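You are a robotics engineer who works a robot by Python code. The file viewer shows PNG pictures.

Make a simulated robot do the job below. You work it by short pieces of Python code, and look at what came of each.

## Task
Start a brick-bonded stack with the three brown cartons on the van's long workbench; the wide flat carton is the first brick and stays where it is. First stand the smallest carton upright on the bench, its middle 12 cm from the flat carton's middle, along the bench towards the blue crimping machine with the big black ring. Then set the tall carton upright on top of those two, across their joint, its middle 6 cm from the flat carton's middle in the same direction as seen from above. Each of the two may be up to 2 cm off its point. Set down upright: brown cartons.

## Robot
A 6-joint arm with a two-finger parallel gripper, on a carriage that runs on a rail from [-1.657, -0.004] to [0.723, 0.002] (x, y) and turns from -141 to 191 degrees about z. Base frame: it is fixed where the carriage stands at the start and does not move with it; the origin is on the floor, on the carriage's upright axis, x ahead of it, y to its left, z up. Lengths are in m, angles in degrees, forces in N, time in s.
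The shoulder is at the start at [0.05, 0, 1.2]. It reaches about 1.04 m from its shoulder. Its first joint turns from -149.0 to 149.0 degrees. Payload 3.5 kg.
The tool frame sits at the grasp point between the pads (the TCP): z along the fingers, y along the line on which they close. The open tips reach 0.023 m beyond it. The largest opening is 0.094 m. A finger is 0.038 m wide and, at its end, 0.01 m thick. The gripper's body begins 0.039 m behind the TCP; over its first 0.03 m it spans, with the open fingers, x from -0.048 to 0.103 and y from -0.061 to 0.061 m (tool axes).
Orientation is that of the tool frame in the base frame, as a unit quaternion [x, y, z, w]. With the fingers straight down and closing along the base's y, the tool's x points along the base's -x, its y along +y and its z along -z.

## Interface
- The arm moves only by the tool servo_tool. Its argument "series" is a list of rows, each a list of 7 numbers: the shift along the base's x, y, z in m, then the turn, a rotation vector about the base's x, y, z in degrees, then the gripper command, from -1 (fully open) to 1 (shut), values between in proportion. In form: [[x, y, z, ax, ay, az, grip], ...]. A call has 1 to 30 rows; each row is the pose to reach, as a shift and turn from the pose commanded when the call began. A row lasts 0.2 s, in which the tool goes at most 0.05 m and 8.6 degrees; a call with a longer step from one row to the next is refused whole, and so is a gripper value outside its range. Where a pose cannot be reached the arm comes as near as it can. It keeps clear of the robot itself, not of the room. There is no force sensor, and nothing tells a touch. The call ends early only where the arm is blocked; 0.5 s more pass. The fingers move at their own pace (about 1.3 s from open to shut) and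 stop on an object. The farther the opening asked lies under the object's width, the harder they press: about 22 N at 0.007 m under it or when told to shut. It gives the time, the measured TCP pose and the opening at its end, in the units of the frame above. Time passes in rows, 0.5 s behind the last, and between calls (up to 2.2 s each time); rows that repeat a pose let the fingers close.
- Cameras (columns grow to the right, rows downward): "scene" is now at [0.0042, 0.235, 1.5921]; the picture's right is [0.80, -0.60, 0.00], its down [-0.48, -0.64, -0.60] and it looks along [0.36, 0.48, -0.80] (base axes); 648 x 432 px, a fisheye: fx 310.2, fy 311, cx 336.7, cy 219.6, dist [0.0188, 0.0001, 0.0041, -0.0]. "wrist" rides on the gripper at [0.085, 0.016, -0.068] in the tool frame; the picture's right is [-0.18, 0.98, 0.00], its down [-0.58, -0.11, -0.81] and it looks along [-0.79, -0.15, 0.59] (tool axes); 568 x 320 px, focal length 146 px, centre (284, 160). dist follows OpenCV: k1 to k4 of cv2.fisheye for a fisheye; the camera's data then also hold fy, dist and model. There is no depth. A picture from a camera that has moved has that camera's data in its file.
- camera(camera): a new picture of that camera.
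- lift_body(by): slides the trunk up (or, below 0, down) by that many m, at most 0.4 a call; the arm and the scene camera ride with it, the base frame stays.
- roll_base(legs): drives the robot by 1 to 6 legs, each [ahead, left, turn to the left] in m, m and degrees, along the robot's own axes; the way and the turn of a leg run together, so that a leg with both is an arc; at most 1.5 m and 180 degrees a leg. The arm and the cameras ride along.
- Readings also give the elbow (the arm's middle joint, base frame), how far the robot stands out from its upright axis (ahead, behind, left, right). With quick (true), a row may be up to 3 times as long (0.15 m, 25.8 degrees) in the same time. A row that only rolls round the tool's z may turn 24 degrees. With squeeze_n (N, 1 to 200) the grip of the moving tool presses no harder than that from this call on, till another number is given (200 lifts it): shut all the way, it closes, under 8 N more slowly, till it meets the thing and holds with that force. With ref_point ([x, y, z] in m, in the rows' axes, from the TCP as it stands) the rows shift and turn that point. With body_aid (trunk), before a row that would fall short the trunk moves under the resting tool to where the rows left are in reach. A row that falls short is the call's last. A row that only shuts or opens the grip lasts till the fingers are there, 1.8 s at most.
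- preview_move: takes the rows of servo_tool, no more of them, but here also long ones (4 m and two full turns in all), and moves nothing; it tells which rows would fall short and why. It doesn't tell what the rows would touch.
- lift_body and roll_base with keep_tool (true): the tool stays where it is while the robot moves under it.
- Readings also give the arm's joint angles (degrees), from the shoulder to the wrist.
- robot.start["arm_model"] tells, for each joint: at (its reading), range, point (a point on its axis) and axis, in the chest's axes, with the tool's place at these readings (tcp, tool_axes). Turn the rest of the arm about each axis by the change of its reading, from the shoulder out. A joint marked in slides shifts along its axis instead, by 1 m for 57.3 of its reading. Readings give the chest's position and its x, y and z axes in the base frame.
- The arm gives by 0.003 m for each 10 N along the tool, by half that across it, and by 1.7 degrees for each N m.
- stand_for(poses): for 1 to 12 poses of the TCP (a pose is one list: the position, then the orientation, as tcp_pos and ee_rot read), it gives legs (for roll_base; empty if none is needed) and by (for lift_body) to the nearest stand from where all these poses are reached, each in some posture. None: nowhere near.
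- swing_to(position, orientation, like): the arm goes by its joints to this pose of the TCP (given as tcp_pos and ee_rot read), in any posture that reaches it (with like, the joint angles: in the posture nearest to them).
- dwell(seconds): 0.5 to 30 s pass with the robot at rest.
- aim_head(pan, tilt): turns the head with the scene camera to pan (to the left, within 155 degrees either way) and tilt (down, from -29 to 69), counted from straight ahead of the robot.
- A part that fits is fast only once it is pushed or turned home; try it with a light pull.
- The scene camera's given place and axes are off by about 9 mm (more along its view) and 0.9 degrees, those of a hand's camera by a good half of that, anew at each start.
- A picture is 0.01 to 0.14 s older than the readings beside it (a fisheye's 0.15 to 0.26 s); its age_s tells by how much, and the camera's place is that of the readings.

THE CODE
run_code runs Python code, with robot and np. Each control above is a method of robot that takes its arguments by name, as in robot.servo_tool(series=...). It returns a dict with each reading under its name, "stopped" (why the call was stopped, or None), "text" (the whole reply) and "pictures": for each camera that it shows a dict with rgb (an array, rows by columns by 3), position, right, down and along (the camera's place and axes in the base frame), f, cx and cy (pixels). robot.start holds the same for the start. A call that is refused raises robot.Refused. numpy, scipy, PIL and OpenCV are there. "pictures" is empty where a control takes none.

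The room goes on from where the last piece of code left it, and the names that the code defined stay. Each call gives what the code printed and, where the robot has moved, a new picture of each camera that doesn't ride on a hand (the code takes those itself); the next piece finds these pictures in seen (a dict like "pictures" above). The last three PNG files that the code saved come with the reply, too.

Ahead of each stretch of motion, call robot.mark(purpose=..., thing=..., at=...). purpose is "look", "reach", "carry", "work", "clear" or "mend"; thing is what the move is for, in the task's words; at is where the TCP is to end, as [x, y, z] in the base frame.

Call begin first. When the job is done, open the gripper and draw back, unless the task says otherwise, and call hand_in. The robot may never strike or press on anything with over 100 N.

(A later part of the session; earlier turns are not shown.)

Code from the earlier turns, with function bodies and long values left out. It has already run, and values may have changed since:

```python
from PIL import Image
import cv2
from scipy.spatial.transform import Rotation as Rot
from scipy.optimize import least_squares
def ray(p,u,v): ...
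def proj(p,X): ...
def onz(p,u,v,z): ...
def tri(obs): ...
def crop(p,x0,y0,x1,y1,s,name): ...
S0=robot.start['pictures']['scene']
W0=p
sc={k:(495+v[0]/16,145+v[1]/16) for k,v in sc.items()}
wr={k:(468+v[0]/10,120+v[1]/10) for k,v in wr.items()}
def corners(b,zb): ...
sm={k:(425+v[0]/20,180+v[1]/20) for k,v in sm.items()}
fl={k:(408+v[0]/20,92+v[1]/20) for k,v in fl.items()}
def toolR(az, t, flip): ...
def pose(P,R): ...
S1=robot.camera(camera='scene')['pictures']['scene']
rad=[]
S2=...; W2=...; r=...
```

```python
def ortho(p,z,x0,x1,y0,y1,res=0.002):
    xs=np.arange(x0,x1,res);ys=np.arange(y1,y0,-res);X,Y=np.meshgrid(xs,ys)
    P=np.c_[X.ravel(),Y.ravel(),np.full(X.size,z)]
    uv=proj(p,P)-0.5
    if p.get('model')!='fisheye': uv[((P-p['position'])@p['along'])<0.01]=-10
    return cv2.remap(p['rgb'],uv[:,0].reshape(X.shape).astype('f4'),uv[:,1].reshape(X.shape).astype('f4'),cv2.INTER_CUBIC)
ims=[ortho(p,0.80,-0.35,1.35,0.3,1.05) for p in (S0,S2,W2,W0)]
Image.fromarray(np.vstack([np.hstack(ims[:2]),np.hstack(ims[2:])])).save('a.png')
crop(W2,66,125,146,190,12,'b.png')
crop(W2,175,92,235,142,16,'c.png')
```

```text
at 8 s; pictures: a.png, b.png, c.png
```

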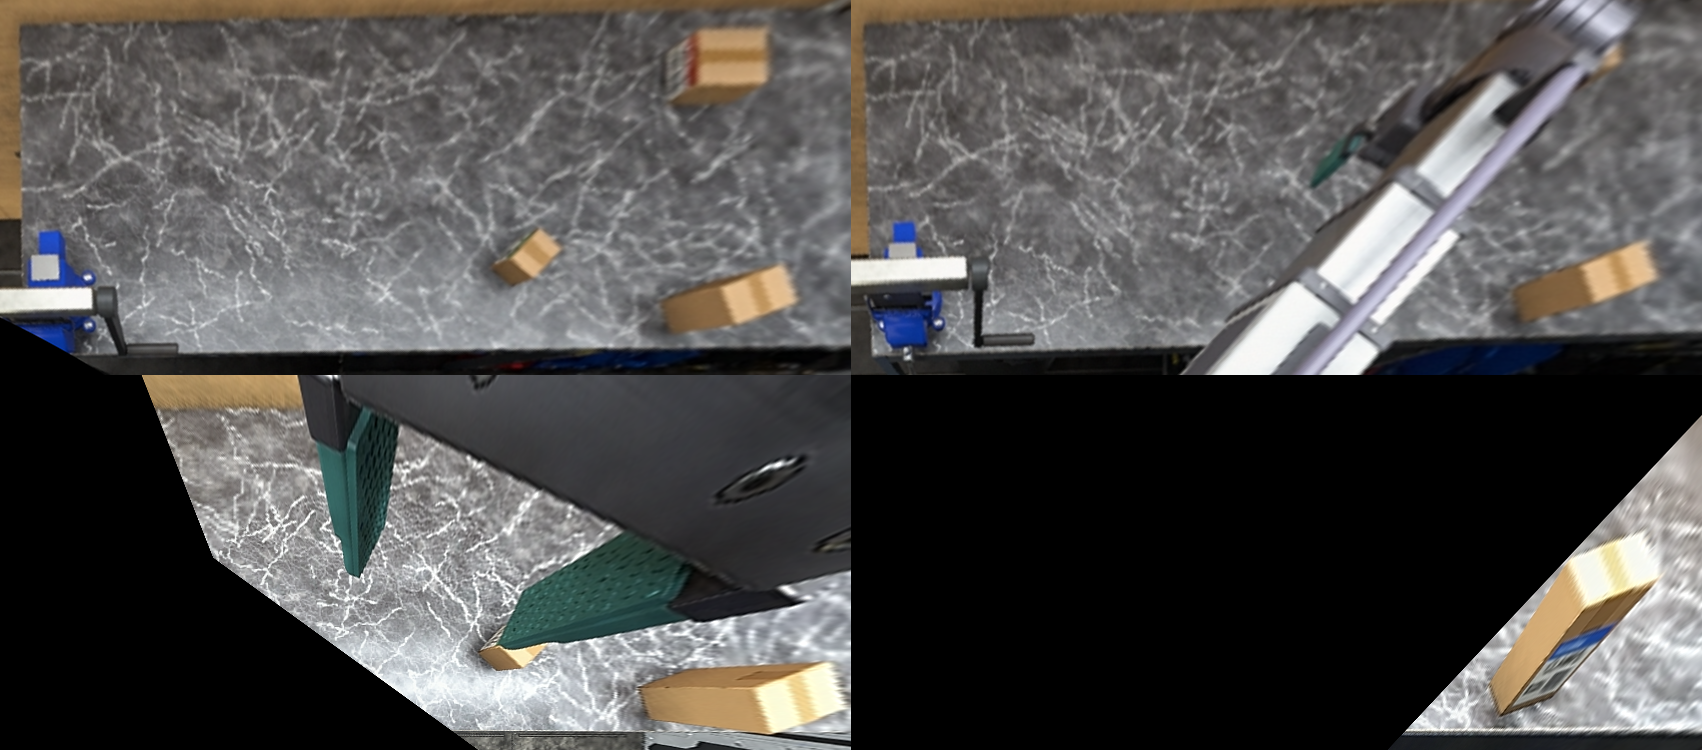

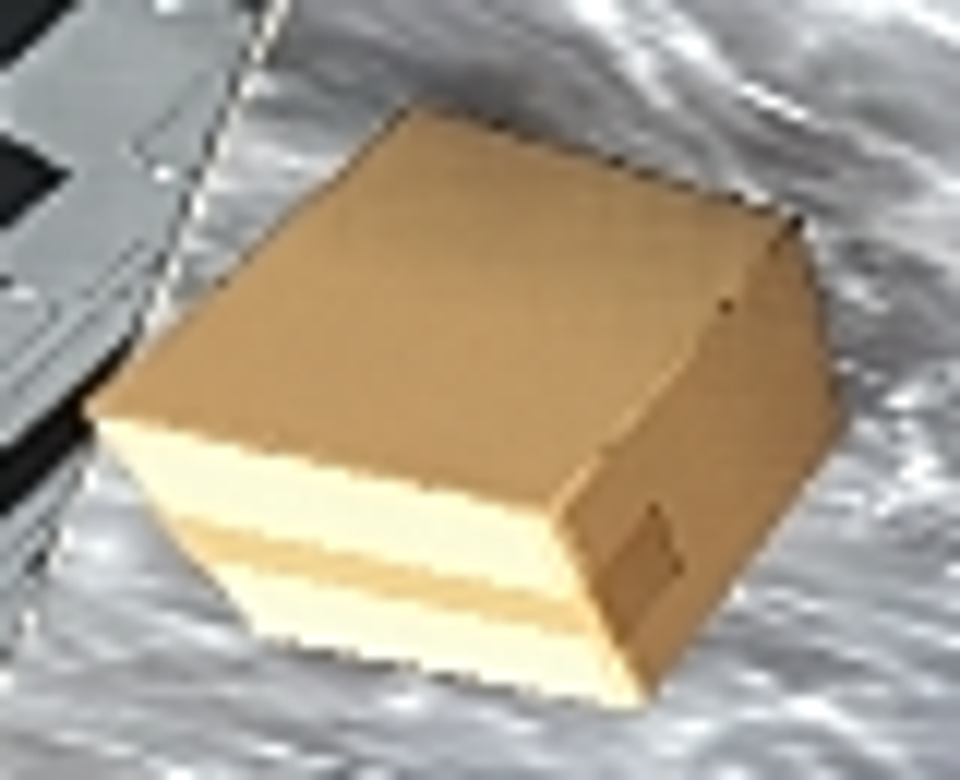

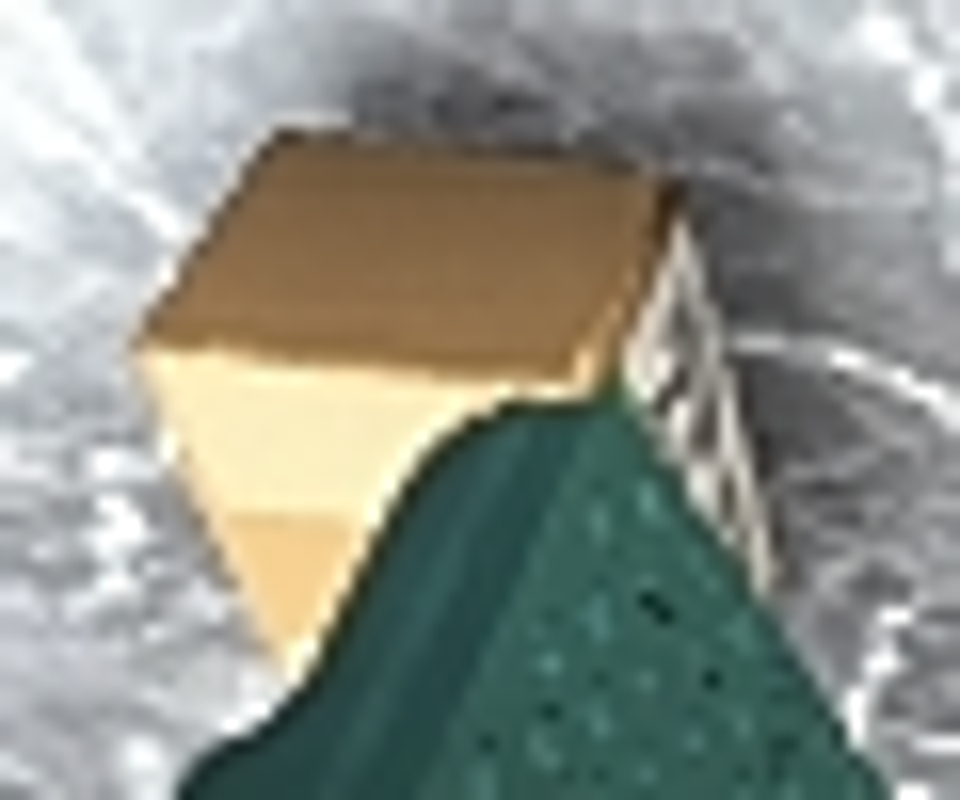

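```python
def hp(im,s1=1.0,s2=8):
    g=im.astype('f4').mean(2);return cv2.GaussianBlur(g,(0,0),s1)-cv2.GaussianBlur(g,(0,0),s2)
for z in np.arange(0.78,0.95,0.015):
    a=hp(ortho(S0,z,-0.1,0.4,0.45,0.85));b=hp(ortho(S2,z,-0.1,0.4,0.45,0.85))
    m=cv2.matchTemplate(a,b[20:-20,20:-20],cv2.TM_CCOEFF_NORMED);j=np.unravel_index(m.argmax(),m.shape)
    print(round(z,3),m[20,20].round(2),m.max().round(2),np.array(j)-20)
views={'S0':S0,'S2':S2,'W0':W0,'W2':W2}
def corr(p,d):
    Rm=np.c_[p['right'],p['down'],p['along']];q=dict(p)
    q['position']=p['position']+Rm@d[:3];R2=Rm@Rot.from_rotvec(d[3:6]).as_matrix()
    q['right'],q['down'],q['along']=R2.T;return q
tw2={'Cp':(415,102),'Dp':(800,218),'Ap':(846,420),'A':(645,710),'D':(555,515),'C':(85,410),'B':(258,637)}
tw2={k:(66+v[0]/12,125+v[1]/12) for k,v in tw2.items()}
sw2={'Cp':(277,128),'Dp':(680,178),'C':(135,348),'D':(588,385)}
sw2={k:(175+v[0]/16,92+v[1]/16) for k,v in sw2.items()}
boxobs=[('tall','S0',sc),('tall','W0',wr),('tall','W2',tw2),('small','S0',sm),('small','W2',sw2),('flat','S0',fl)]
matches=[]
state={'zb':0.85,'S':np.zeros(6),'W':np.zeros(6),'v':{},'box':{'tall':np.array([.97,.42,20,.11,.07,.085]),'small':np.array([.64,.5,47,.075,.055,.046]),'flat':np.array([.98,.85,2,.125,.097,.043])}}
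def cam(n,st=None):
    st=st or state;return corr(views[n],st[n[0]]+st['v'].get(n,np.zeros(6)))
def onzv(p,uv,z):
    uv=np.asarray(uv,float)
    if p.get('model')=='fisheye':
        x=(uv[:,0]-p['cx'])/p['f'];y=(uv[:,1]-p['cy'])/p['fy'];rd=np.hypot(x,y);th=rd.copy();k=p['dist']
        for i in range(12): th=rd/(1+k[0]*th**2+k[1]*th**4+k[2]*th**6+k[3]*th**8)
        d=np.c_[x/rd*np.sin(th),y/rd*np.sin(th),np.cos(th)]
    else: d=np.c_[(uv[:,0]-p['cx'])/p['f'],(uv[:,1]-p['cy'])/p['f'],np.ones(len(uv))]
    d=d@np.array([p['right'],p['down'],p['along']])
    return p['position']+d*((z-p['position'][2])/d[:,2])[:,None]
def solve(verbose=True):
    vn=list(views);bn=list(state['box'])
    def unpack(x):
        st={'zb':x[0],'S':x[1:7],'W':x[7:13],'v':{},'box':{}};i=13
        for n in vn: st['v'][n]=x[i:i+6];i+=6
        for n in bn: st['box'][n]=x[i:i+6];i+=6
        return st
    x0=np.r_[state['zb'],state['S'],state['W'],np.concatenate([state['v'].get(n,np.zeros(6)) for n in vn]),np.concatenate([state['box'][n] for n in bn])]
    d=np.radians(1)
    def f(x,parts=False):
        st=unpack(x);C={n:cam(n,st) for n in vn};out=[];nm=[]
        for b,n,o in boxobs:
            cs=corners(st['box'][b],st['zb']);out.append((proj(C[n],np.array([cs[k] for k in o]))-np.array(list(o.values()))).ravel()/0.5);nm.append((b,n))
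        for a,b,ua,ub in matches:
            out.append((proj(C[a],onzv(C[b],ub,st['zb']))-ua).ravel()/0.7);nm.append((a,b))
        if parts:return list(zip(nm,out))
        out.append(st['S']/[.005,.005,.008,.6*d,.6*d,.6*d]);out.append(st['W']/[.003,.003,.005,.35*d,.35*d,.35*d])
        for n in vn: out.append(st['v'][n]/[.001,.001,.001,.12*d,.12*d,.12*d])
        return np.concatenate(out)
    r=least_squares(f,x0,loss='soft_l1',f_scale=2.0,x_scale='jac');state.update(unpack(r.x))
    if verbose:
        cov=np.linalg.pinv(r.jac.T@r.jac)
        print('zb',state['zb'].round(4),'+-',np.sqrt(cov[0,0]).round(4))
        for k in 'SW':print(k,state[k][:3],np.degrees(state[k][3:]))
        for k,v in state['box'].items():print(k,v)
        print([(n,len(o)//2,round(float(np.sqrt((o**2).mean())),2)) for n,o in f(r.x,True)])
solve()
```

```text
0.78 0.09 0.87 [6 2]
0.795 0.19 0.88 [5 3]
0.81 0.21 0.88 [4 4]
0.825 0.13 0.87 [2 5]
0.84 0.02 0.88 [1 7]
0.855 -0.04 0.88 [0 8]
0.87 -0.05 0.88 [-2  9]
0.885 -0.05 0.88 [-3 10]
0.9 -0.08 0.88 [-4 11]
0.915 -0.09 0.88 [-6 13]
0.93 -0.06 0.89 [-7 14]
0.945 -0.03 0.89 [-8 15]
zb 0.802 +- 0.0056
S [0.0021 0.0019 0.0069] [-0.9439 -0.323   0.84  ]
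W [-0.      0.0016  0.0007] [ 0.0219  0.1208 -0.0921]
tall [ 0.9849  0.4162 20.1935  0.1073  0.0685  0.0877]
small [ 0.6479  0.5077 47.1033  0.0757  0.0544  0.0476]
flat [0.9997 0.8577 1.1219 0.1258 0.0984 0.0431]
[(('tall', 'S0'), 6, 0.78), (('tall', 'W0'), 7, 0.88), (('tall', 'W2'), 7, 0.66), (('small', 'S0'), 6, 0.51), (('small', 'W2'), 4, 0.45), (('flat', 'S0'), 7, 0.35)]
at 8 s; pictures: none, as the robot has not moved
```

```python
def match(a,b,reg,res=0.002,half=20,srch=14,step=20,thr=0.6,s1=1.5):
    x0,x1,y0,y1=reg;ca,cb=cam(a),cam(b);z=state['zb']
    oa,ob=ortho(ca,z,*reg,res),ortho(cb,z,*reg,res)
    def ok(o):
        o=o.astype(int);return ((o.max(2)-o.min(2))<38)&(o.sum(2)>120)
    ma,mb=ok(oa),ok(ob);A,B=hp(oa,s1),hp(ob,s1);ua=[];ub=[];sh=[]
    m_=half+srch
    for i in range(m_,A.shape[0]-m_,step):
        for j in range(m_,A.shape[1]-m_,step):
            sl=(slice(i-half,i+half+1),slice(j-half,j+half+1))
            if ma[sl].mean()<0.99 or mb[sl].mean()<0.99: continue
            m=cv2.matchTemplate(A[i-m_:i+m_+1,j-m_:j+m_+1],B[sl],cv2.TM_CCOEFF_NORMED);k=np.unravel_index(m.argmax(),m.shape)
            if m.max()<thr or min(k)==0 or max(k)==2*srch: continue
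            py=lambda l,c,r:0.5*(l-r)/(l-2*c+r)
            dy=k[0]-srch+py(*m[k[0]-1:k[0]+2,k[1]]);dx=k[1]-srch+py(*m[k[0],k[1]-1:k[1]+2])
            Pb=np.array([x0+j*res,y1-i*res,z]);Pa=Pb+[dx*res,-dy*res,0]
            ua.append(proj(ca,Pa)[0]);ub.append(proj(cb,Pb)[0]);sh.append((dx*res,-dy*res))
    sh=np.array(sh);print(a,b,len(ua),np.median(sh,0) if len(ua) else None,sh.std(0) if len(ua) else None)
    return (a,b,np.array(ua),np.array(ub))
pairs=[('S0','S2',(-0.3,1.7,0.34,1.0)),('S0','W2',(0.0,1.3,0.34,1.0))]
for it in range(2):
    matches[:]=[m for m in (match(*q,srch=14 if it==0 else 5) for q in pairs) if len(m[2])]
    solve()
ims=[ortho(cam(n),state['zb'],-0.35,1.35,0.3,1.05) for n in ('S0','S2','W2','W0')]
Image.fromarray(np.vstack([np.hstack(ims[:2]),np.hstack(ims[2:])])).save('a.png')
```

```text
S0 S2 475 [ 0.0096 -0.009 ] [0.0024 0.0084]
S0 W2 113 [-0.0038  0.0038] [0.0022 0.0027]
zb 0.7986 +- 0.0052
S [0.0016 0.0043 0.016 ] [-0.6497  0.1683  0.9668]
W [0.0003 0.0046 0.0042] [ 0.1386  0.106  -0.0908]
tall [ 0.9933  0.42   20.2001  0.1084  0.0692  0.0885]
small [ 0.6537  0.5115 46.5536  0.0756  0.0547  0.0477]
flat [1.0105 0.8631 1.3343 0.1273 0.0986 0.0432]
[(('tall', 'S0'), 6, 0.82), (('tall', 'W0'), 7, 0.87), (('tall', 'W2'), 7, 0.68), (('small', 'S0'), 6, 0.65), (('small', 'W2'), 4, 0.59), (('flat', 'S0'), 7, 0.38), (('S0', 'S2'), 475, 0.16), (('S0', 'W2'), 113, 0.15)]
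S0 S2 489 [0. 0.] [0.0005 0.0005]
S0 W2 111 [-0.      0.0001] [0.0003 0.0003]
zb 0.7985 +- 0.0052
S [0.0013 0.0042 0.0167] [-0.6481  0.1954  0.9498]
W [0.0004 0.0047 0.0043] [ 0.1283  0.0927 -0.0971]
tall [ 0.9938  0.4201 20.1962  0.1084  0.0692  0.0885]
small [ 0.654   0.5116 46.585   0.0757  0.0547  0.0477]
flat [1.0107 0.8632 1.3575 0.1273 0.0985 0.0431]
[(('tall', 'S0'), 6, 0.81), (('tall', 'W0'), 7, 0.88), (('tall', 'W2'), 7, 0.67), (('small', 'S0'), 6, 0.64), (('small', 'W2'), 4, 0.58), (('flat', 'S0'), 7, 0.38), (('S0', 'S2'), 489, 0.14), (('S0', 'W2'), 111, 0.12)]
at 8 s; pictures: a.png
```

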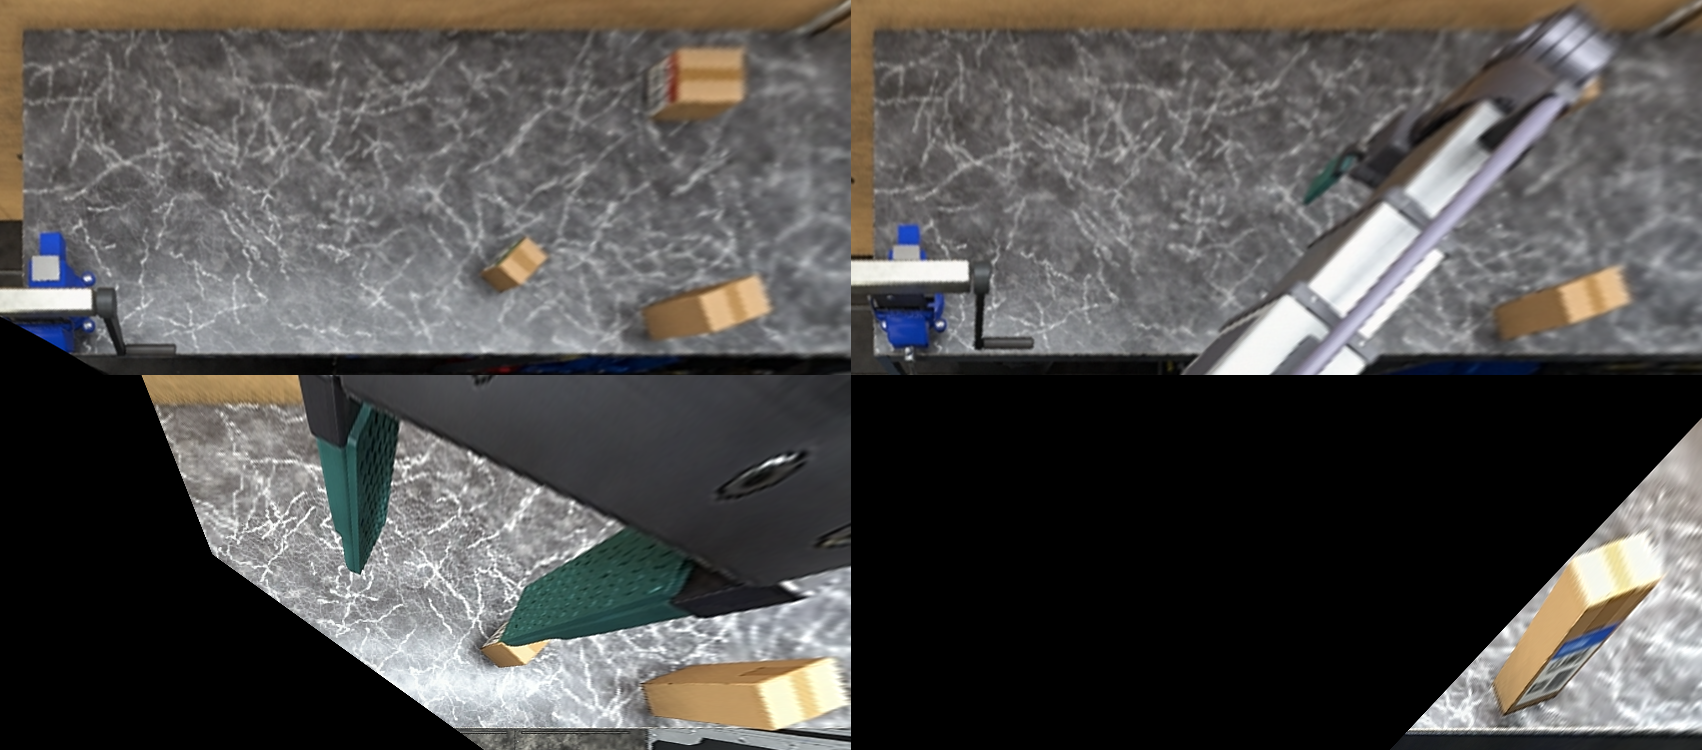

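```python
def along_rail(d,h):
    a=np.radians(0.144-h);return [float(d*np.cos(a)),float(d*np.sin(a)),0.0]
def snap(tag):
    for c,k in (('scene','S'),('wrist','W')):
        views[k+tag]=robot.camera(camera=c)['pictures'][c]
    crop(views['S'+tag],0,0,648,432,2,'a.png');crop(views['W'+tag],0,0,568,320,2,'b.png')
robot.mark(purpose='reach',thing='smallest carton',at=[0.654,0.50,1.028])
last=robot.roll_base(legs=[along_rail(0.23,64.9)]);print(last['text'])
snap('3')
```

```text
t: 9.6
tcp_pos: [0.6531, 0.4984, 1.028]
ee_rot: [-0.533, 0.846, -0.001, 0.001]
finger_gap: 0.0937
joint angles: [16.2, 0.0, 5.9, 5.9, 0.0, -90.0, -16.2]
elbow: [0.5859, 0.4216, 1.2029]
trunk travel left (down, up): [-0.725, 0.245]
robot x, y, heading: [0.2273, -0.0017, 64.3]
stands out: [0.68, 1.016, 1.941, 0.689]
chest position: [0.2271, 0.0003, 1.1996]
chest axes: [[0.4303, 0.9027, -0.0003], [-0.9027, 0.4303, -0.0001], [0.0, 0.0003, 1.0]]
head pan, tilt: [-12.0, 53.4]
at 10 s; pictures: scene, a.png, b.png
```

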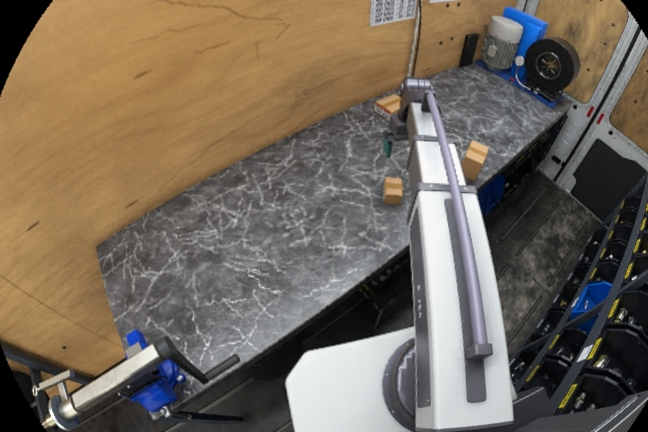

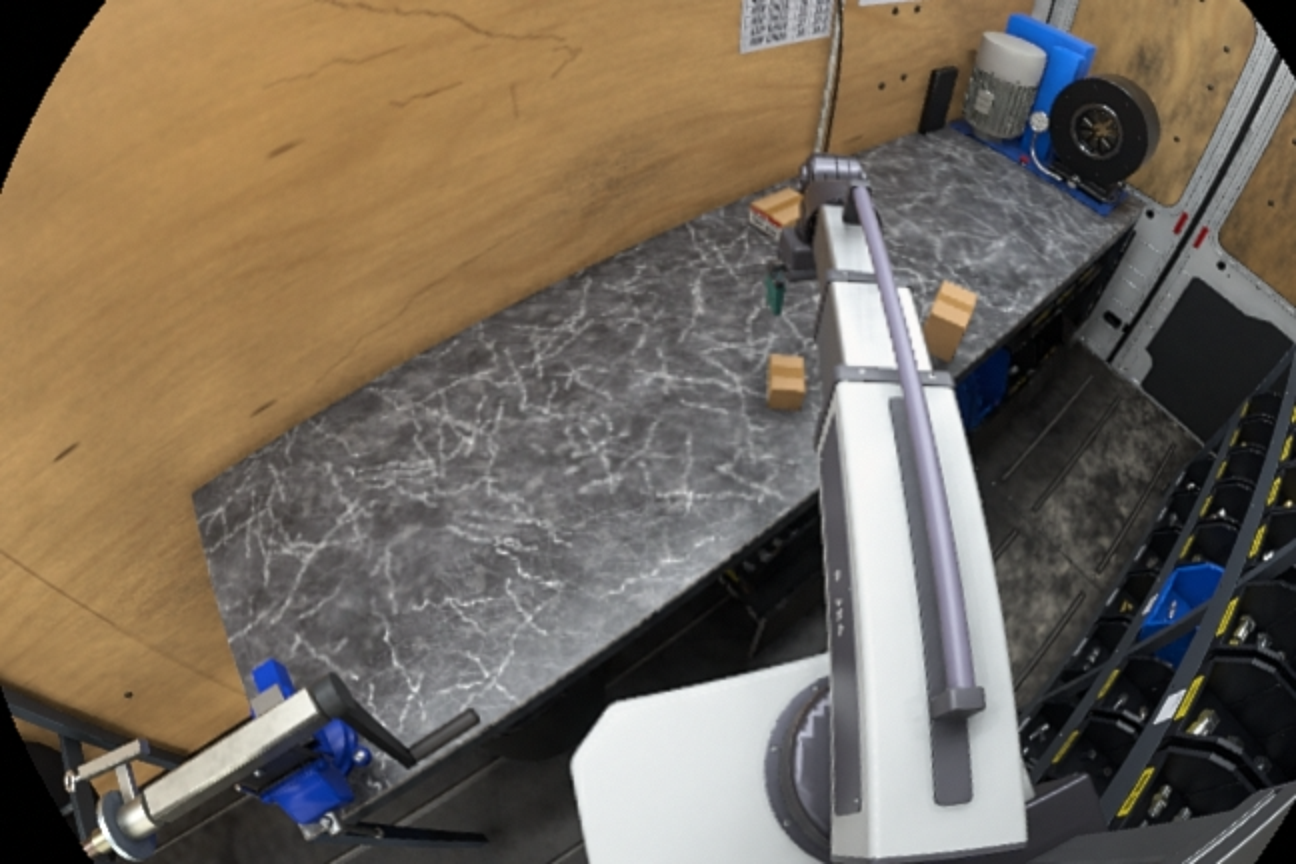

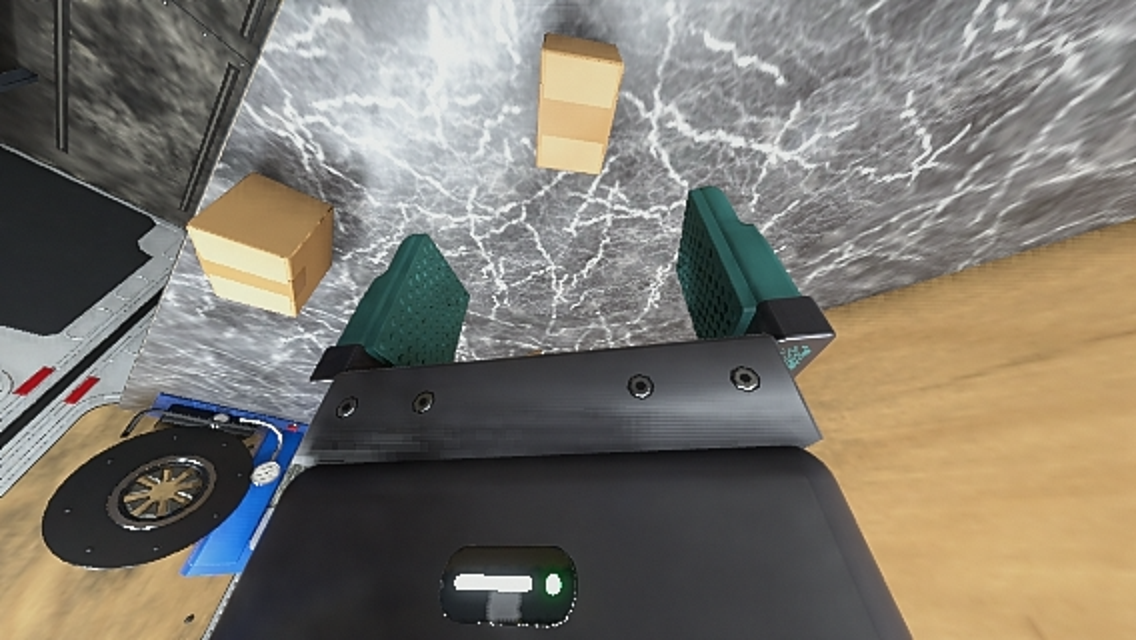

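```python
from PIL import ImageDraw
EDG=[('A','B'),('B','C'),('C','D'),('D','A'),('Ap','Bp'),('Bp','Cp'),('Cp','Dp'),('Dp','Ap'),('A','Ap'),('B','Bp'),('C','Cp'),('D','Dp')]
def overlay(n,box,name,cs=None,pad=10,size=900,lines=False):
    c=cam(n);cs=cs or corners(state['box'][box],state['zb']);uv={k:proj(c,v)[0] for k,v in cs.items()};U=np.array(list(uv.values()))
    H,Wd=c['rgb'].shape[:2]
    x0,y0=np.maximum((U.min(0)-pad).astype(int),0);x1,y1=np.minimum((U.max(0)+pad).astype(int),[Wd,H]);s=max(1,int(size/max(x1-x0,y1-y0)))
    im=Image.fromarray(c['rgb']).crop((x0,y0,x1,y1)).resize(((x1-x0)*s,(y1-y0)*s),Image.BICUBIC);d=ImageDraw.Draw(im)
    for k,v in uv.items():
        q=(v-[x0,y0])*s;d.ellipse([*(q-2),*(q+2)],fill='red');d.text(tuple(q+4),k,fill='cyan')
    if lines:
        for a,b in EDG:d.line([*((uv[a]-[x0,y0])*s),*((uv[b]-[x0,y0])*s)],fill='lime')
    im.save(name);print(n,box,'origin',x0,y0,'scale',s,{k:tuple(((v-[x0,y0])*s).round().astype(int).tolist()) for k,v in uv.items()})
def rematch(new,srch=14):
    for it in range(2):
        ms=[m for m in (match(*q,srch=srch if it==0 else 4) for q in new) if len(m[2])]
        matches[:]=[m for m in matches if (m[0],m[1]) not in [(q[0],q[1]) for q in new]]+ms
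        solve(it==1)
rematch([('S0','S3',(-0.3,1.7,0.34,1.0)),('S0','W3',(0.2,1.3,0.34,1.0)),('W2','W3',(0.2,1.2,0.34,1.0))])
overlay('W3','small','a.png');overlay('W3','tall','b.png');overlay('S3','flat','c.png')
```

```text
S0 S3 467 [-0.0053  0.0007] [0.0012 0.004 ]
S0 W3 99 [-0.0006  0.0021] [0.0007 0.0005]
W2 W3 27 [-0.0001  0.0019] [0.0005 0.0005]
S0 S3 507 [-0.0001  0.0001] [0.0004 0.0003]
S0 W3 107 [-0.0001  0.0001] [0.0006 0.0005]
W2 W3 29 [0.0002 0.0001] [0.0003 0.0004]
zb 0.7983 +- 0.005
S [0.001  0.005  0.0163] [-0.6009  0.1145  0.7624]
W [0.0003 0.0055 0.0055] [ 0.1067  0.1162 -0.1043]
tall [ 0.9957  0.4204 20.2137  0.1086  0.0693  0.0887]
small [ 0.6552  0.5121 46.5636  0.0757  0.0547  0.0478]
flat [1.013  0.8643 1.3752 0.1277 0.0987 0.0432]
[(('tall', 'S0'), 6, 0.82), (('tall', 'W0'), 7, 0.88), (('tall', 'W2'), 7, 0.68), (('small', 'S0'), 6, 0.66), (('small', 'W2'), 4, 0.59), (('flat', 'S0'), 7, 0.39), (('S0', 'S2'), 489, 0.14), (('S0', 'W2'), 111, 0.11), (('S0', 'S3'), 507, 0.1), (('S0', 'W3'), 107, 0.17), (('W2', 'W3'), 29, 0.17)]
W3 small origin 257 7 scale 9 {'A': (381, 735), 'Ap': (367, 620), 'B': (98, 698), 'Bp': (113, 584), 'C': (120, 170), 'Cp': (136, 94), 'D': (491, 234), 'Dp': (459, 152)}
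W3 tall origin 82 76 scale 9 {'A': (594, 744), 'Ap': (753, 512), 'B': (238, 648), 'Bp': (461, 411), 'C': (96, 332), 'Cp': (398, 93), 'D': (561, 488), 'Dp': (760, 246)}
S3 flat origin 364 83 scale 15 {'A': (465, 160), 'Ap': (449, 278), 'B': (711, 303), 'Bp': (689, 423), 'C': (417, 445), 'Cp': (400, 569), 'D': (168, 291), 'Dp': (157, 414)}
at 10 s; pictures: a.png, b.png, c.png
```

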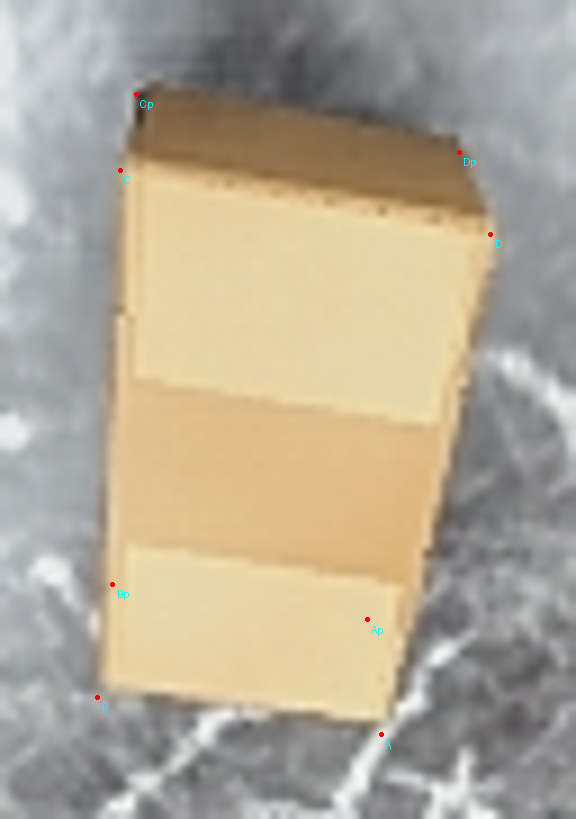

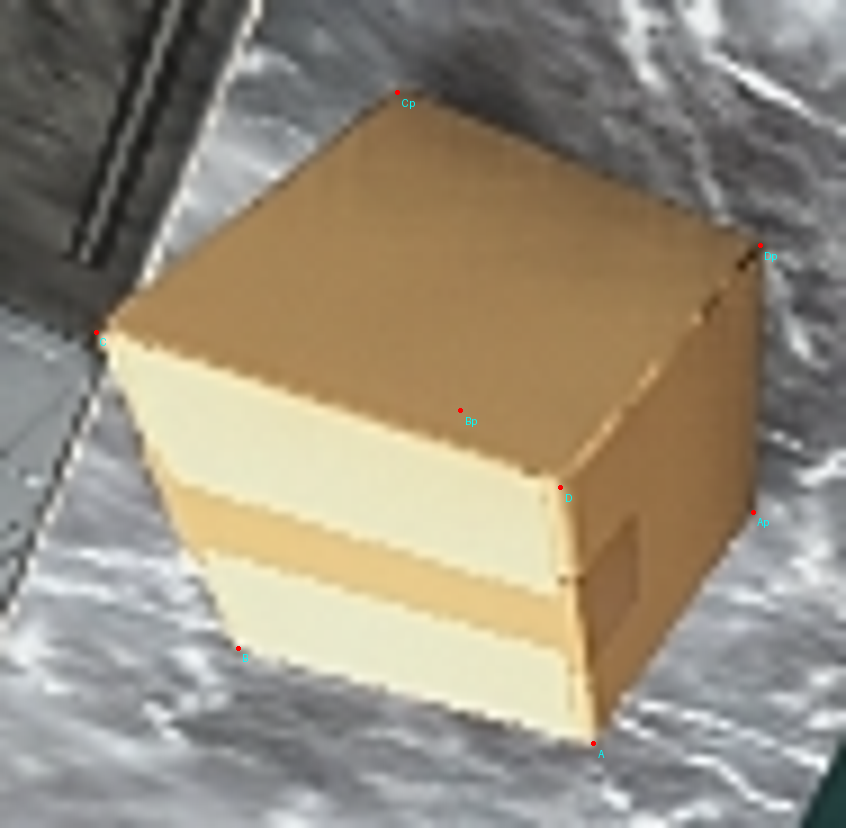

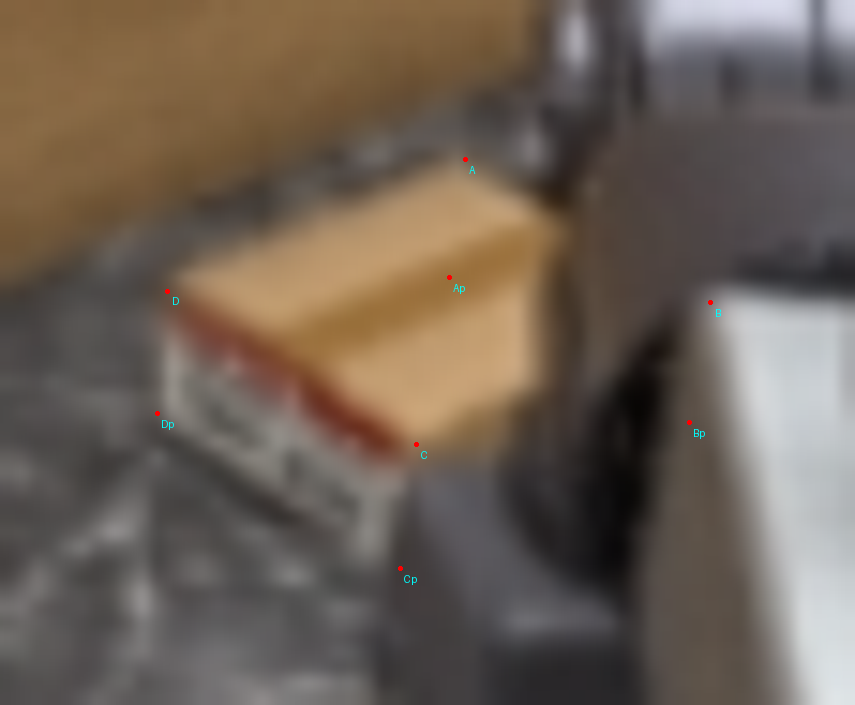

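```python
def addobs(box,n,o,x0,y0,s):
    boxobs[:]=[b for b in boxobs if (b[0],b[1])!=(box,n)]
    boxobs.append((box,n,{k:(x0+v[0]/s,y0+v[1]/s) for k,v in o.items()}))
addobs('small','W3',{'A':(388,724),'B':(98,688),'C':(122,152),'D':(499,218),'Cp':(137,82),'Dp':(462,138)},257,7,9)
addobs('tall','W3',{'A':(596,746),'Ap':(754,512),'B':(240,648),'C':(100,326),'Cp':(402,86),'D':(566,486),'Dp':(764,244)},82,76,9)
solve()
def tool(r): return np.array(r['tcp_pos']),Rot.from_quat(r['ee_rot']).as_matrix()
P,R=tool(last)
im=Image.fromarray(views['W3']['rgb']).crop((150,80,430,200)).resize((1680,720),Image.BICUBIC);d=ImageDraw.Draw(im)
for c,col in ((views['W3'],'red'),(cam('W3'),'yellow')):
    for sy in (-1,1):
        for x,z in ((-.019,.023),(0,.023),(.019,.023),(.019,0),(-.019,0),(0,0),(.019,-.02)):
            q=(proj(c,P+R@[x,sy*0.04685,z])[0]-[150,80])*6;d.ellipse([*(q-3),*(q+3)],fill=col)
im.save('a.png')
```

```text
zb 0.7986 +- 0.0049
S [0.0018 0.0059 0.0158] [-0.5696  0.1009  0.7794]
W [-0.0003  0.0056  0.005 ] [ 0.1343  0.1141 -0.0951]
tall [ 0.995   0.4198 20.1209  0.1091  0.0693  0.0887]
small [ 0.6539  0.5103 46.6611  0.0752  0.055   0.0486]
flat [1.0134 0.8635 1.3552 0.1277 0.0987 0.0432]
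[(('tall', 'S0'), 6, 0.87), (('tall', 'W0'), 7, 0.92), (('tall', 'W2'), 7, 0.68), (('small', 'S0'), 6, 0.7), (('small', 'W2'), 4, 0.93), (('flat', 'S0'), 7, 0.39), (('small', 'W3'), 6, 0.48), (('tall', 'W3'), 7, 0.39), (('S0', 'S2'), 489, 0.14), (('S0', 'W2'), 111, 0.11), (('S0', 'S3'), 507, 0.1), (('S0', 'W3'), 107, 0.18), (('W2', 'W3'), 29, 0.18)]
at 10 s; pictures: a.png
```

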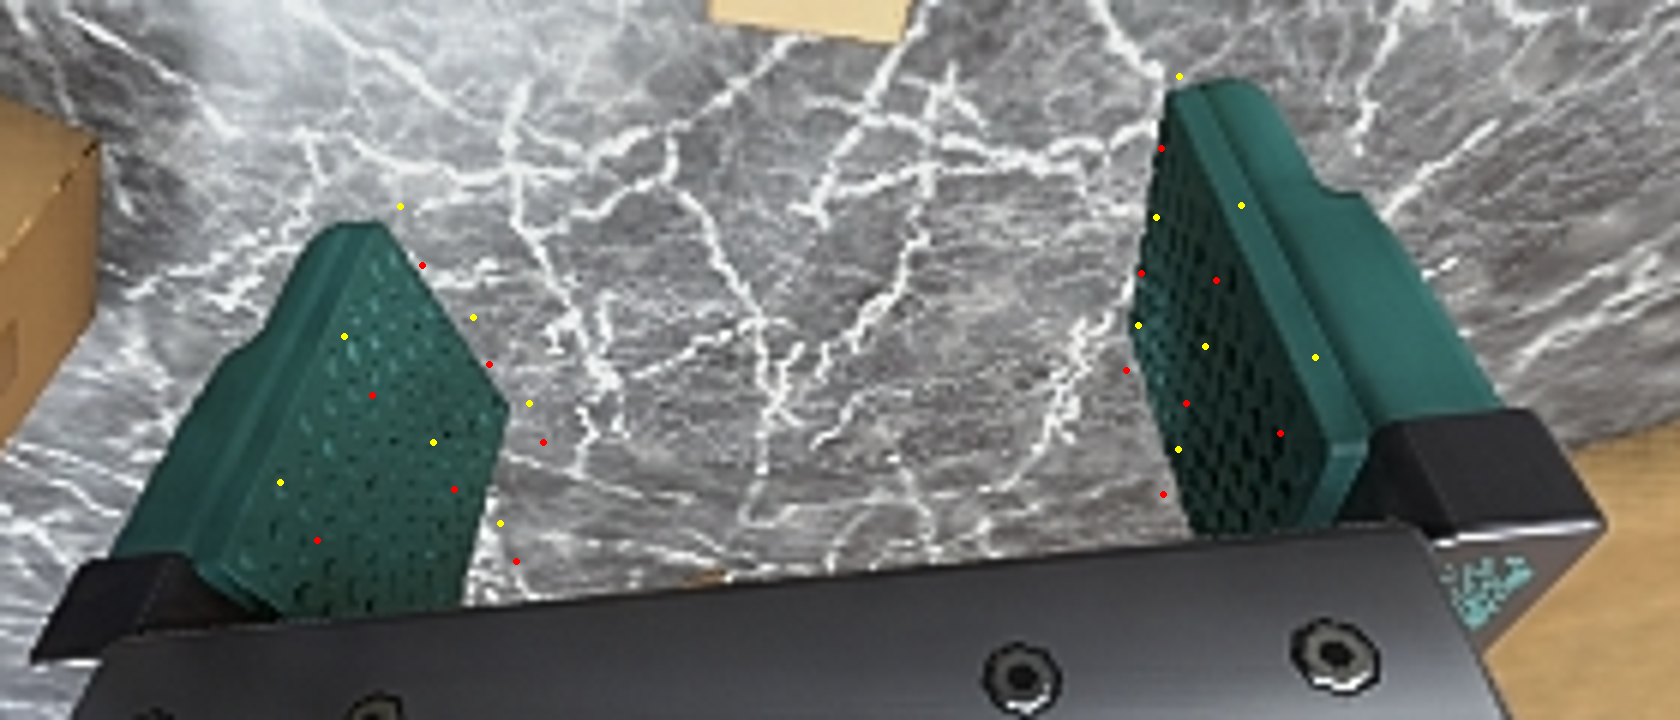

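```python
tips3d=np.array([P+R@v for v in ([.019,-.04685,.023],[-.019,-.04685,.023],[.019,.04685,.023],[-.019,.04685,.023])])
tipsuv=np.array([(384,222),(510,405),(1166,88),(1132,335)])/6+[150,80]
def solve(verbose=True):
    vn=list(views);bn=list(state['box'])
    def unpack(x):
        st={'zb':x[0],'S':x[1:7],'W':x[7:13],'v':{},'box':{}};i=13
        for n in vn: st['v'][n]=x[i:i+6];i+=6
        for n in bn: st['box'][n]=x[i:i+6];i+=6
        return st
    x0=np.r_[state['zb'],state['S'],state['W'],np.concatenate([state['v'].get(n,np.zeros(6)) for n in vn]),np.concatenate([state['box'][n] for n in bn])]
    d=np.radians(1)
    def f(x,parts=False):
        st=unpack(x);C={n:cam(n,st) for n in vn};out=[];nm=[]
        for b,n,o in boxobs:
            cs=corners(st['box'][b],st['zb']);out.append((proj(C[n],np.array([cs[k] for k in o]))-np.array(list(o.values()))).ravel()/0.5);nm.append((b,n))
        out.append((proj(corr(views['W3'],st['W']),tips3d)-tipsuv).ravel()/1.0);nm.append('tips')
        for a,b,ua,ub in matches:
            k=max(1,len(ua)//80)
            out.append((proj(C[a],onzv(C[b],ub[::k],st['zb']))-ua[::k]).ravel()/0.4);nm.append((a,b))
        if parts:return list(zip(nm,out))
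        out.append(st['S']/[.005,.005,.008,.6*d,.6*d,.6*d]);out.append(st['W']/[.003,.003,.005,.35*d,.35*d,.35*d])
        for n in vn: out.append(st['v'][n]/[.0015,.0015,.001,.12*d,.12*d,.12*d])
        return np.concatenate(out)
    r=least_squares(f,x0,loss='soft_l1',f_scale=2.0,x_scale='jac',max_nfev=25);state.update(unpack(r.x))
    if verbose:
        cov=np.linalg.pinv(r.jac.T@r.jac)
        print('zb',state['zb'].round(4),'+-',np.sqrt(cov[0,0]).round(4))
        for k in 'SW':print(k,state[k][:3],np.degrees(state[k][3:]))
        for k,v in state['box'].items():print(k,v)
        print([(n,len(o)//2,round(float(np.sqrt((o**2).mean())),2)) for n,o in f(r.x,True)])
solve()
LT=0.172
def rows_to(P0,R0,xy,R1,g0,g1=None,via=None,step=0.035,astep=6.5,nmin=2):
    # level wrist path from (P0,R0) to TCP xy with R1; eased
    g1=g0 if g1 is None else g1
    w0=P0-LT*R0[:,2];w1=np.r_[np.array(xy)-LT*R1[:2,2],w0[2]]
    rv=Rot.from_matrix(R1@R0.T).as_rotvec()
    def W(s):
        if via is None:return w0+(w1-w0)*s
        c=np.r_[via,w0[2]];return (1-s)**2*w0+2*s*(1-s)*c+s*s*w1
    for n in range(nmin,31):
        u=np.arange(n+1)/n;ss=0.5*u+0.5*(3*u*u-2*u**3)
        Ps=np.array([W(s)+LT*(Rot.from_rotvec(rv*s).as_matrix()@R0)[:,2] for s in ss])
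        if np.linalg.norm(np.diff(Ps,axis=0),axis=1).max()<=step*1.25 and np.diff(ss).max()*np.degrees(np.linalg.norm(rv))<=astep*1.25:break
    return [[*map(float,Ps[i]-P0),*map(float,np.degrees(rv*ss[i])),float(g0+(g1-g0)*u[i])] for i in range(1,n+1)]
b=state['box']['small'];TS=22
Rg=toolR(b[2],TS,False)
rows=rows_to(P,R,b[:2],Rg,-1);print(np.array(rows))
print(robot.preview_move(series=rows)['text'])
f_=state['box']['flat']
for t in (15,18,22,25):
    w=np.array([f_[0]+.12,f_[1]-LT*np.sin(np.radians(t))]);sh=np.array([.72+.05*np.cos(1.127),.002+.05*np.sin(1.127)])
    w2=np.array([f_[0]+.06-LT*np.sin(np.radians(t)),f_[1]])
    print(t,np.linalg.norm(w-sh),np.linalg.norm(w2-sh))
```

```text
zb 0.797 +- 0.0017
S [0.0003 0.007  0.0174] [-0.5307  0.0736  0.6816]
W [0.0018 0.0046 0.0065] [ 0.1091  0.2063 -0.1747]
tall [ 0.9945  0.4227 20.2432  0.1092  0.0694  0.0888]
small [ 0.6528  0.5125 46.7731  0.0752  0.055   0.0487]
flat [1.0124 0.8669 1.4853 0.1279 0.0988 0.0432]
[(('tall', 'S0'), 6, 0.88), (('tall', 'W0'), 7, 0.94), (('tall', 'W2'), 7, 0.69), (('small', 'S0'), 6, 0.72), (('small', 'W2'), 4, 0.97), (('flat', 'S0'), 7, 0.39), (('small', 'W3'), 6, 0.51), (('tall', 'W3'), 7, 0.42), ('tips', 4, 0.74), (('S0', 'S2'), 82, 0.18), (('S0', 'W2'), 111, 0.18), (('S0', 'S3'), 85, 0.17), (('S0', 'W3'), 107, 0.29), (('W2', 'W3'), 29, 0.29)]
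[[ -0.0009   0.0032   0.0003   2.7789  -1.874   -2.6452  -1.    ]
 [ -0.0015   0.0073   0.0018   6.874   -4.6356  -6.5435  -1.    ]
 [ -0.0015   0.0109   0.005   11.408   -7.6931 -10.8594  -1.    ]
 [ -0.0009   0.0131   0.0091  15.5031 -10.4548 -14.7577  -1.    ]
 [ -0.0003   0.0141   0.0125  18.282  -12.3287 -17.403   -1.    ]]
every row is in reach
15 0.8681631653609615 0.8682843237401192
18 0.8604626536772949 0.8654749278283109
22 0.8504280391393658 0.8619206597924637
25 0.8431026715867415 0.8594034942097647
at 10 s; pictures: scene
```

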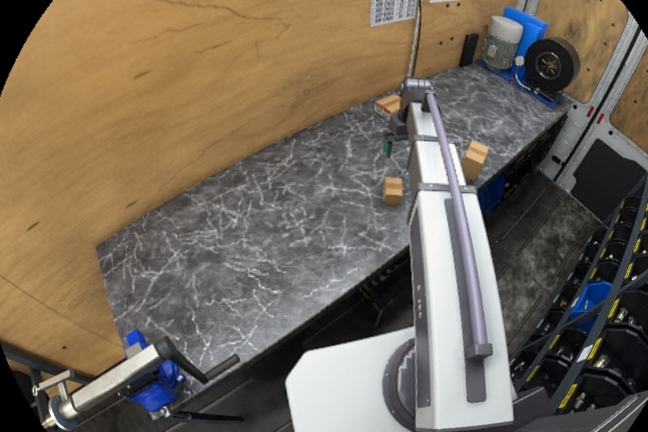

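```python
robot.mark(purpose='reach',thing='smallest carton',at=[float(b[0]),float(b[1]),0.834])
last=robot.servo_tool(series=rows);print(last['tcp_pos'],last['stopped'])
if not last['stopped']:
    last=robot.lift_body(by=float(0.834-last['tcp_pos'][2]));print(last['text'])
    snap('4')
    overlay('W4','small','c.png',pad=40,lines=True)
```

```text
[0.6528, 0.5128, 1.0419] None
t: 13.9
tcp_pos: [0.6537, 0.5125, 0.8336]
ee_rot: [-0.392, 0.9, 0.078, 0.176]
finger_gap: 0.0937
joint angles: [15.1, 0.0, 4.4, 4.4, -0.8, -68.0, 2.6]
elbow: [0.5443, 0.3916, 0.9945]
trunk travel left (down, up): [-0.517, 0.453]
robot x, y, heading: [0.2292, 0.0007, 64.2]
stands out: [0.686, 1.016, 1.941, 0.689]
chest position: [0.2284, 0.001, 0.9923]
chest axes: [[0.4303, 0.9027, 0.0], [-0.9027, 0.4303, 0.0], [0.0, 0.0, 1.0]]
head pan, tilt: [-12.0, 53.4]
W4 small origin 165 6 scale 4 {'A': (608, 654), 'Ap': (583, 460), 'B': (375, 676), 'Bp': (370, 491), 'C': (163, 586), 'Cp': (186, 247), 'D': (648, 525), 'Dp': (592, 161)}
at 14 s; pictures: scene, a.png, b.png, c.png
```

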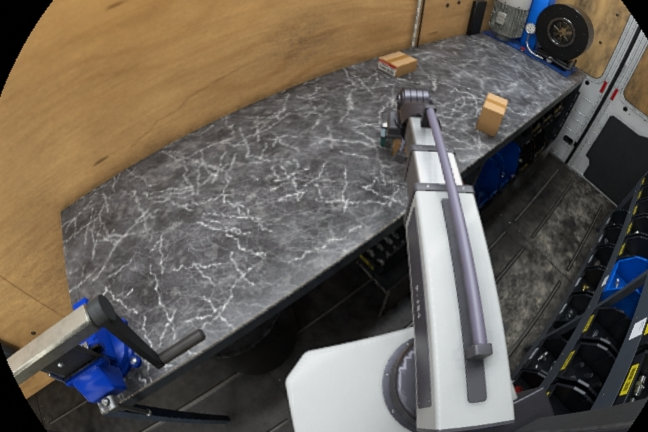

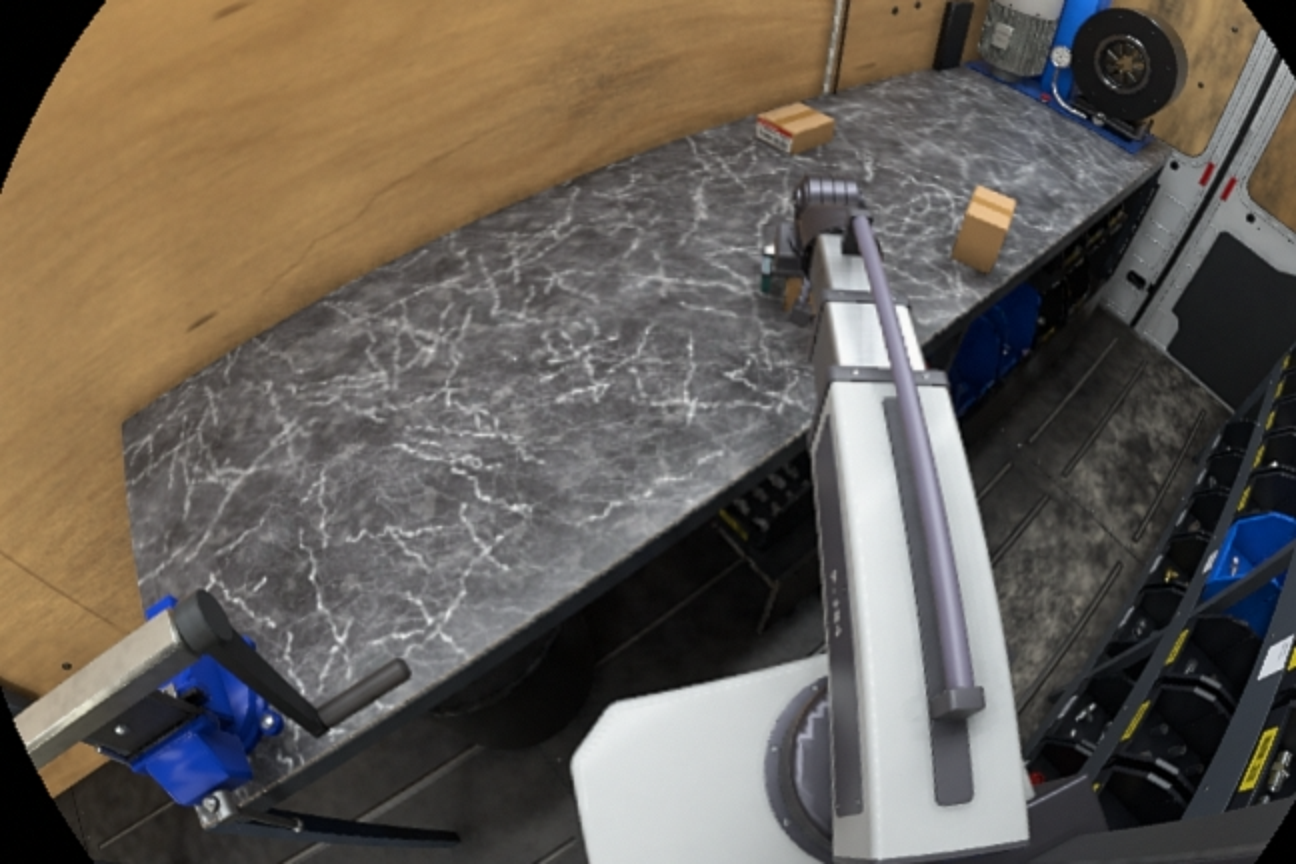

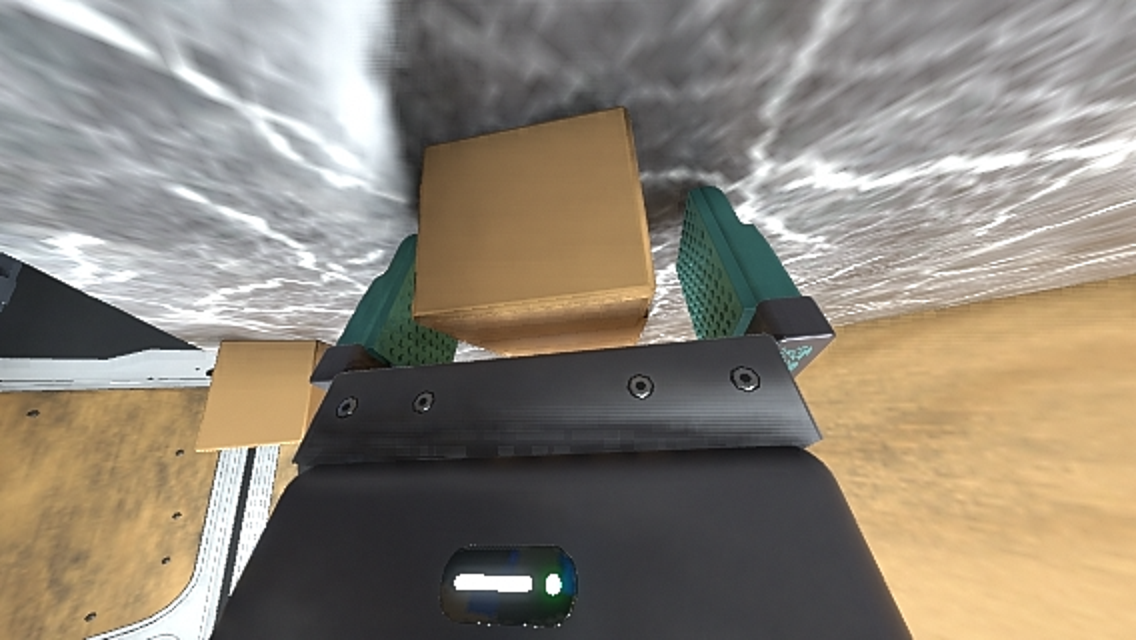

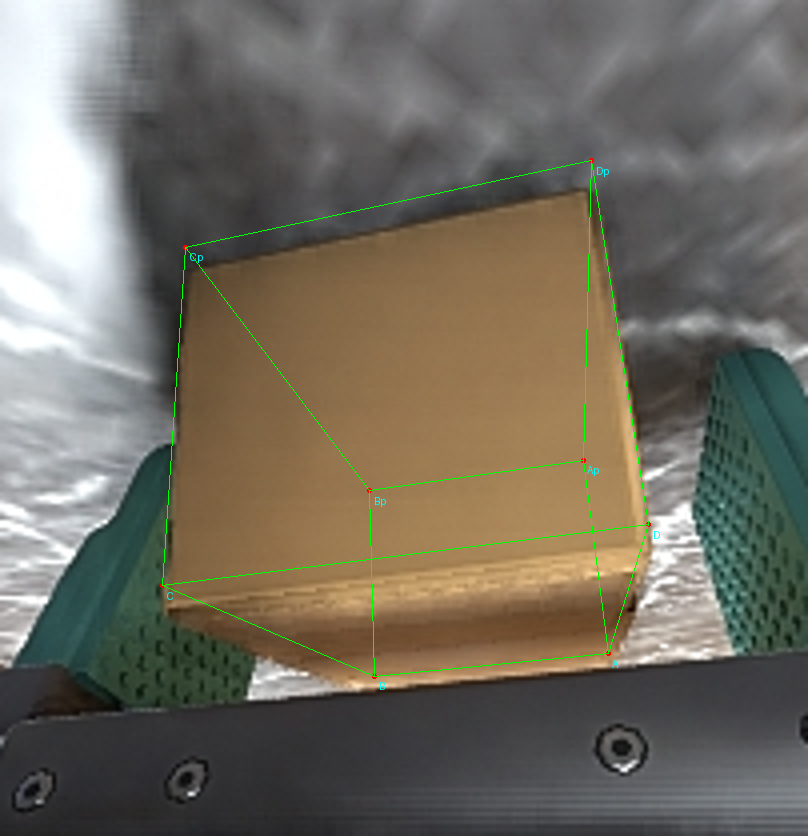

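```python
addobs('small','W4',{'C':(164,606),'Cp':(188,270),'D':(650,548),'Dp':(590,187)},165,6,4)
robot.mark(purpose='reach',thing='smallest carton',at=list(last['tcp_pos']))
last=robot.servo_tool(series=[[0,0,0,0,0,0,1]],squeeze_n=20);print(last['text'])
grasp_s=last
Wg=robot.camera(camera='wrist')['pictures']['wrist'];crop(Wg,165,6,367,215,4,'c.png')
if 0.045<last['finger_gap']<0.06:
    robot.mark(purpose='carry',thing='smallest carton',at=[last['tcp_pos'][0],last['tcp_pos'][1],0.955])
    last=robot.lift_body(by=0.12);print(last['text'])
    snap('5')
```

```text
t: 15.3
tcp_pos: [0.6537, 0.5125, 0.8337]
ee_rot: [-0.392, 0.9, 0.078, 0.176]
finger_gap: 0.0549
joint angles: [15.1, 0.0, 4.4, 4.4, -0.8, -67.9, 2.6]
elbow: [0.5443, 0.3916, 0.9945]
joints allow a turn about the tool's z of: [170.0, -170.0]
trunk travel left (down, up): [-0.517, 0.453]
robot x, y, heading: [0.2292, 0.0007, 64.2]
stands out: [0.68, 1.016, 1.941, 0.689]
chest position: [0.2283, 0.001, 0.9923]
chest axes: [[0.4303, 0.9027, 0.0], [-0.9027, 0.4303, 0.0], [0.0, 0.0, 1.0]]
head pan, tilt: [-12.0, 53.4]
t: 17.1
tcp_pos: [0.6531, 0.5122, 0.954]
ee_rot: [-0.392, 0.9, 0.078, 0.176]
finger_gap: 0.0549
joint angles: [15.1, 0.0, 4.4, 4.4, -0.8, -68.0, 2.6]
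elbow: [0.5421, 0.3878, 1.1131]
trunk travel left (down, up): [-0.637, 0.333]
robot x, y, heading: [0.2292, 0.0007, 64.2]
stands out: [0.68, 1.016, 1.941, 0.689]
chest position: [0.2283, 0.0011, 1.1134]
chest axes: [[0.4303, 0.9027, -0.0001], [-0.9027, 0.4303, 0.0], [0.0001, 0.0001, 1.0]]
head pan, tilt: [-12.0, 53.4]
at 17 s; pictures: scene, c.png, a.png, b.png
```

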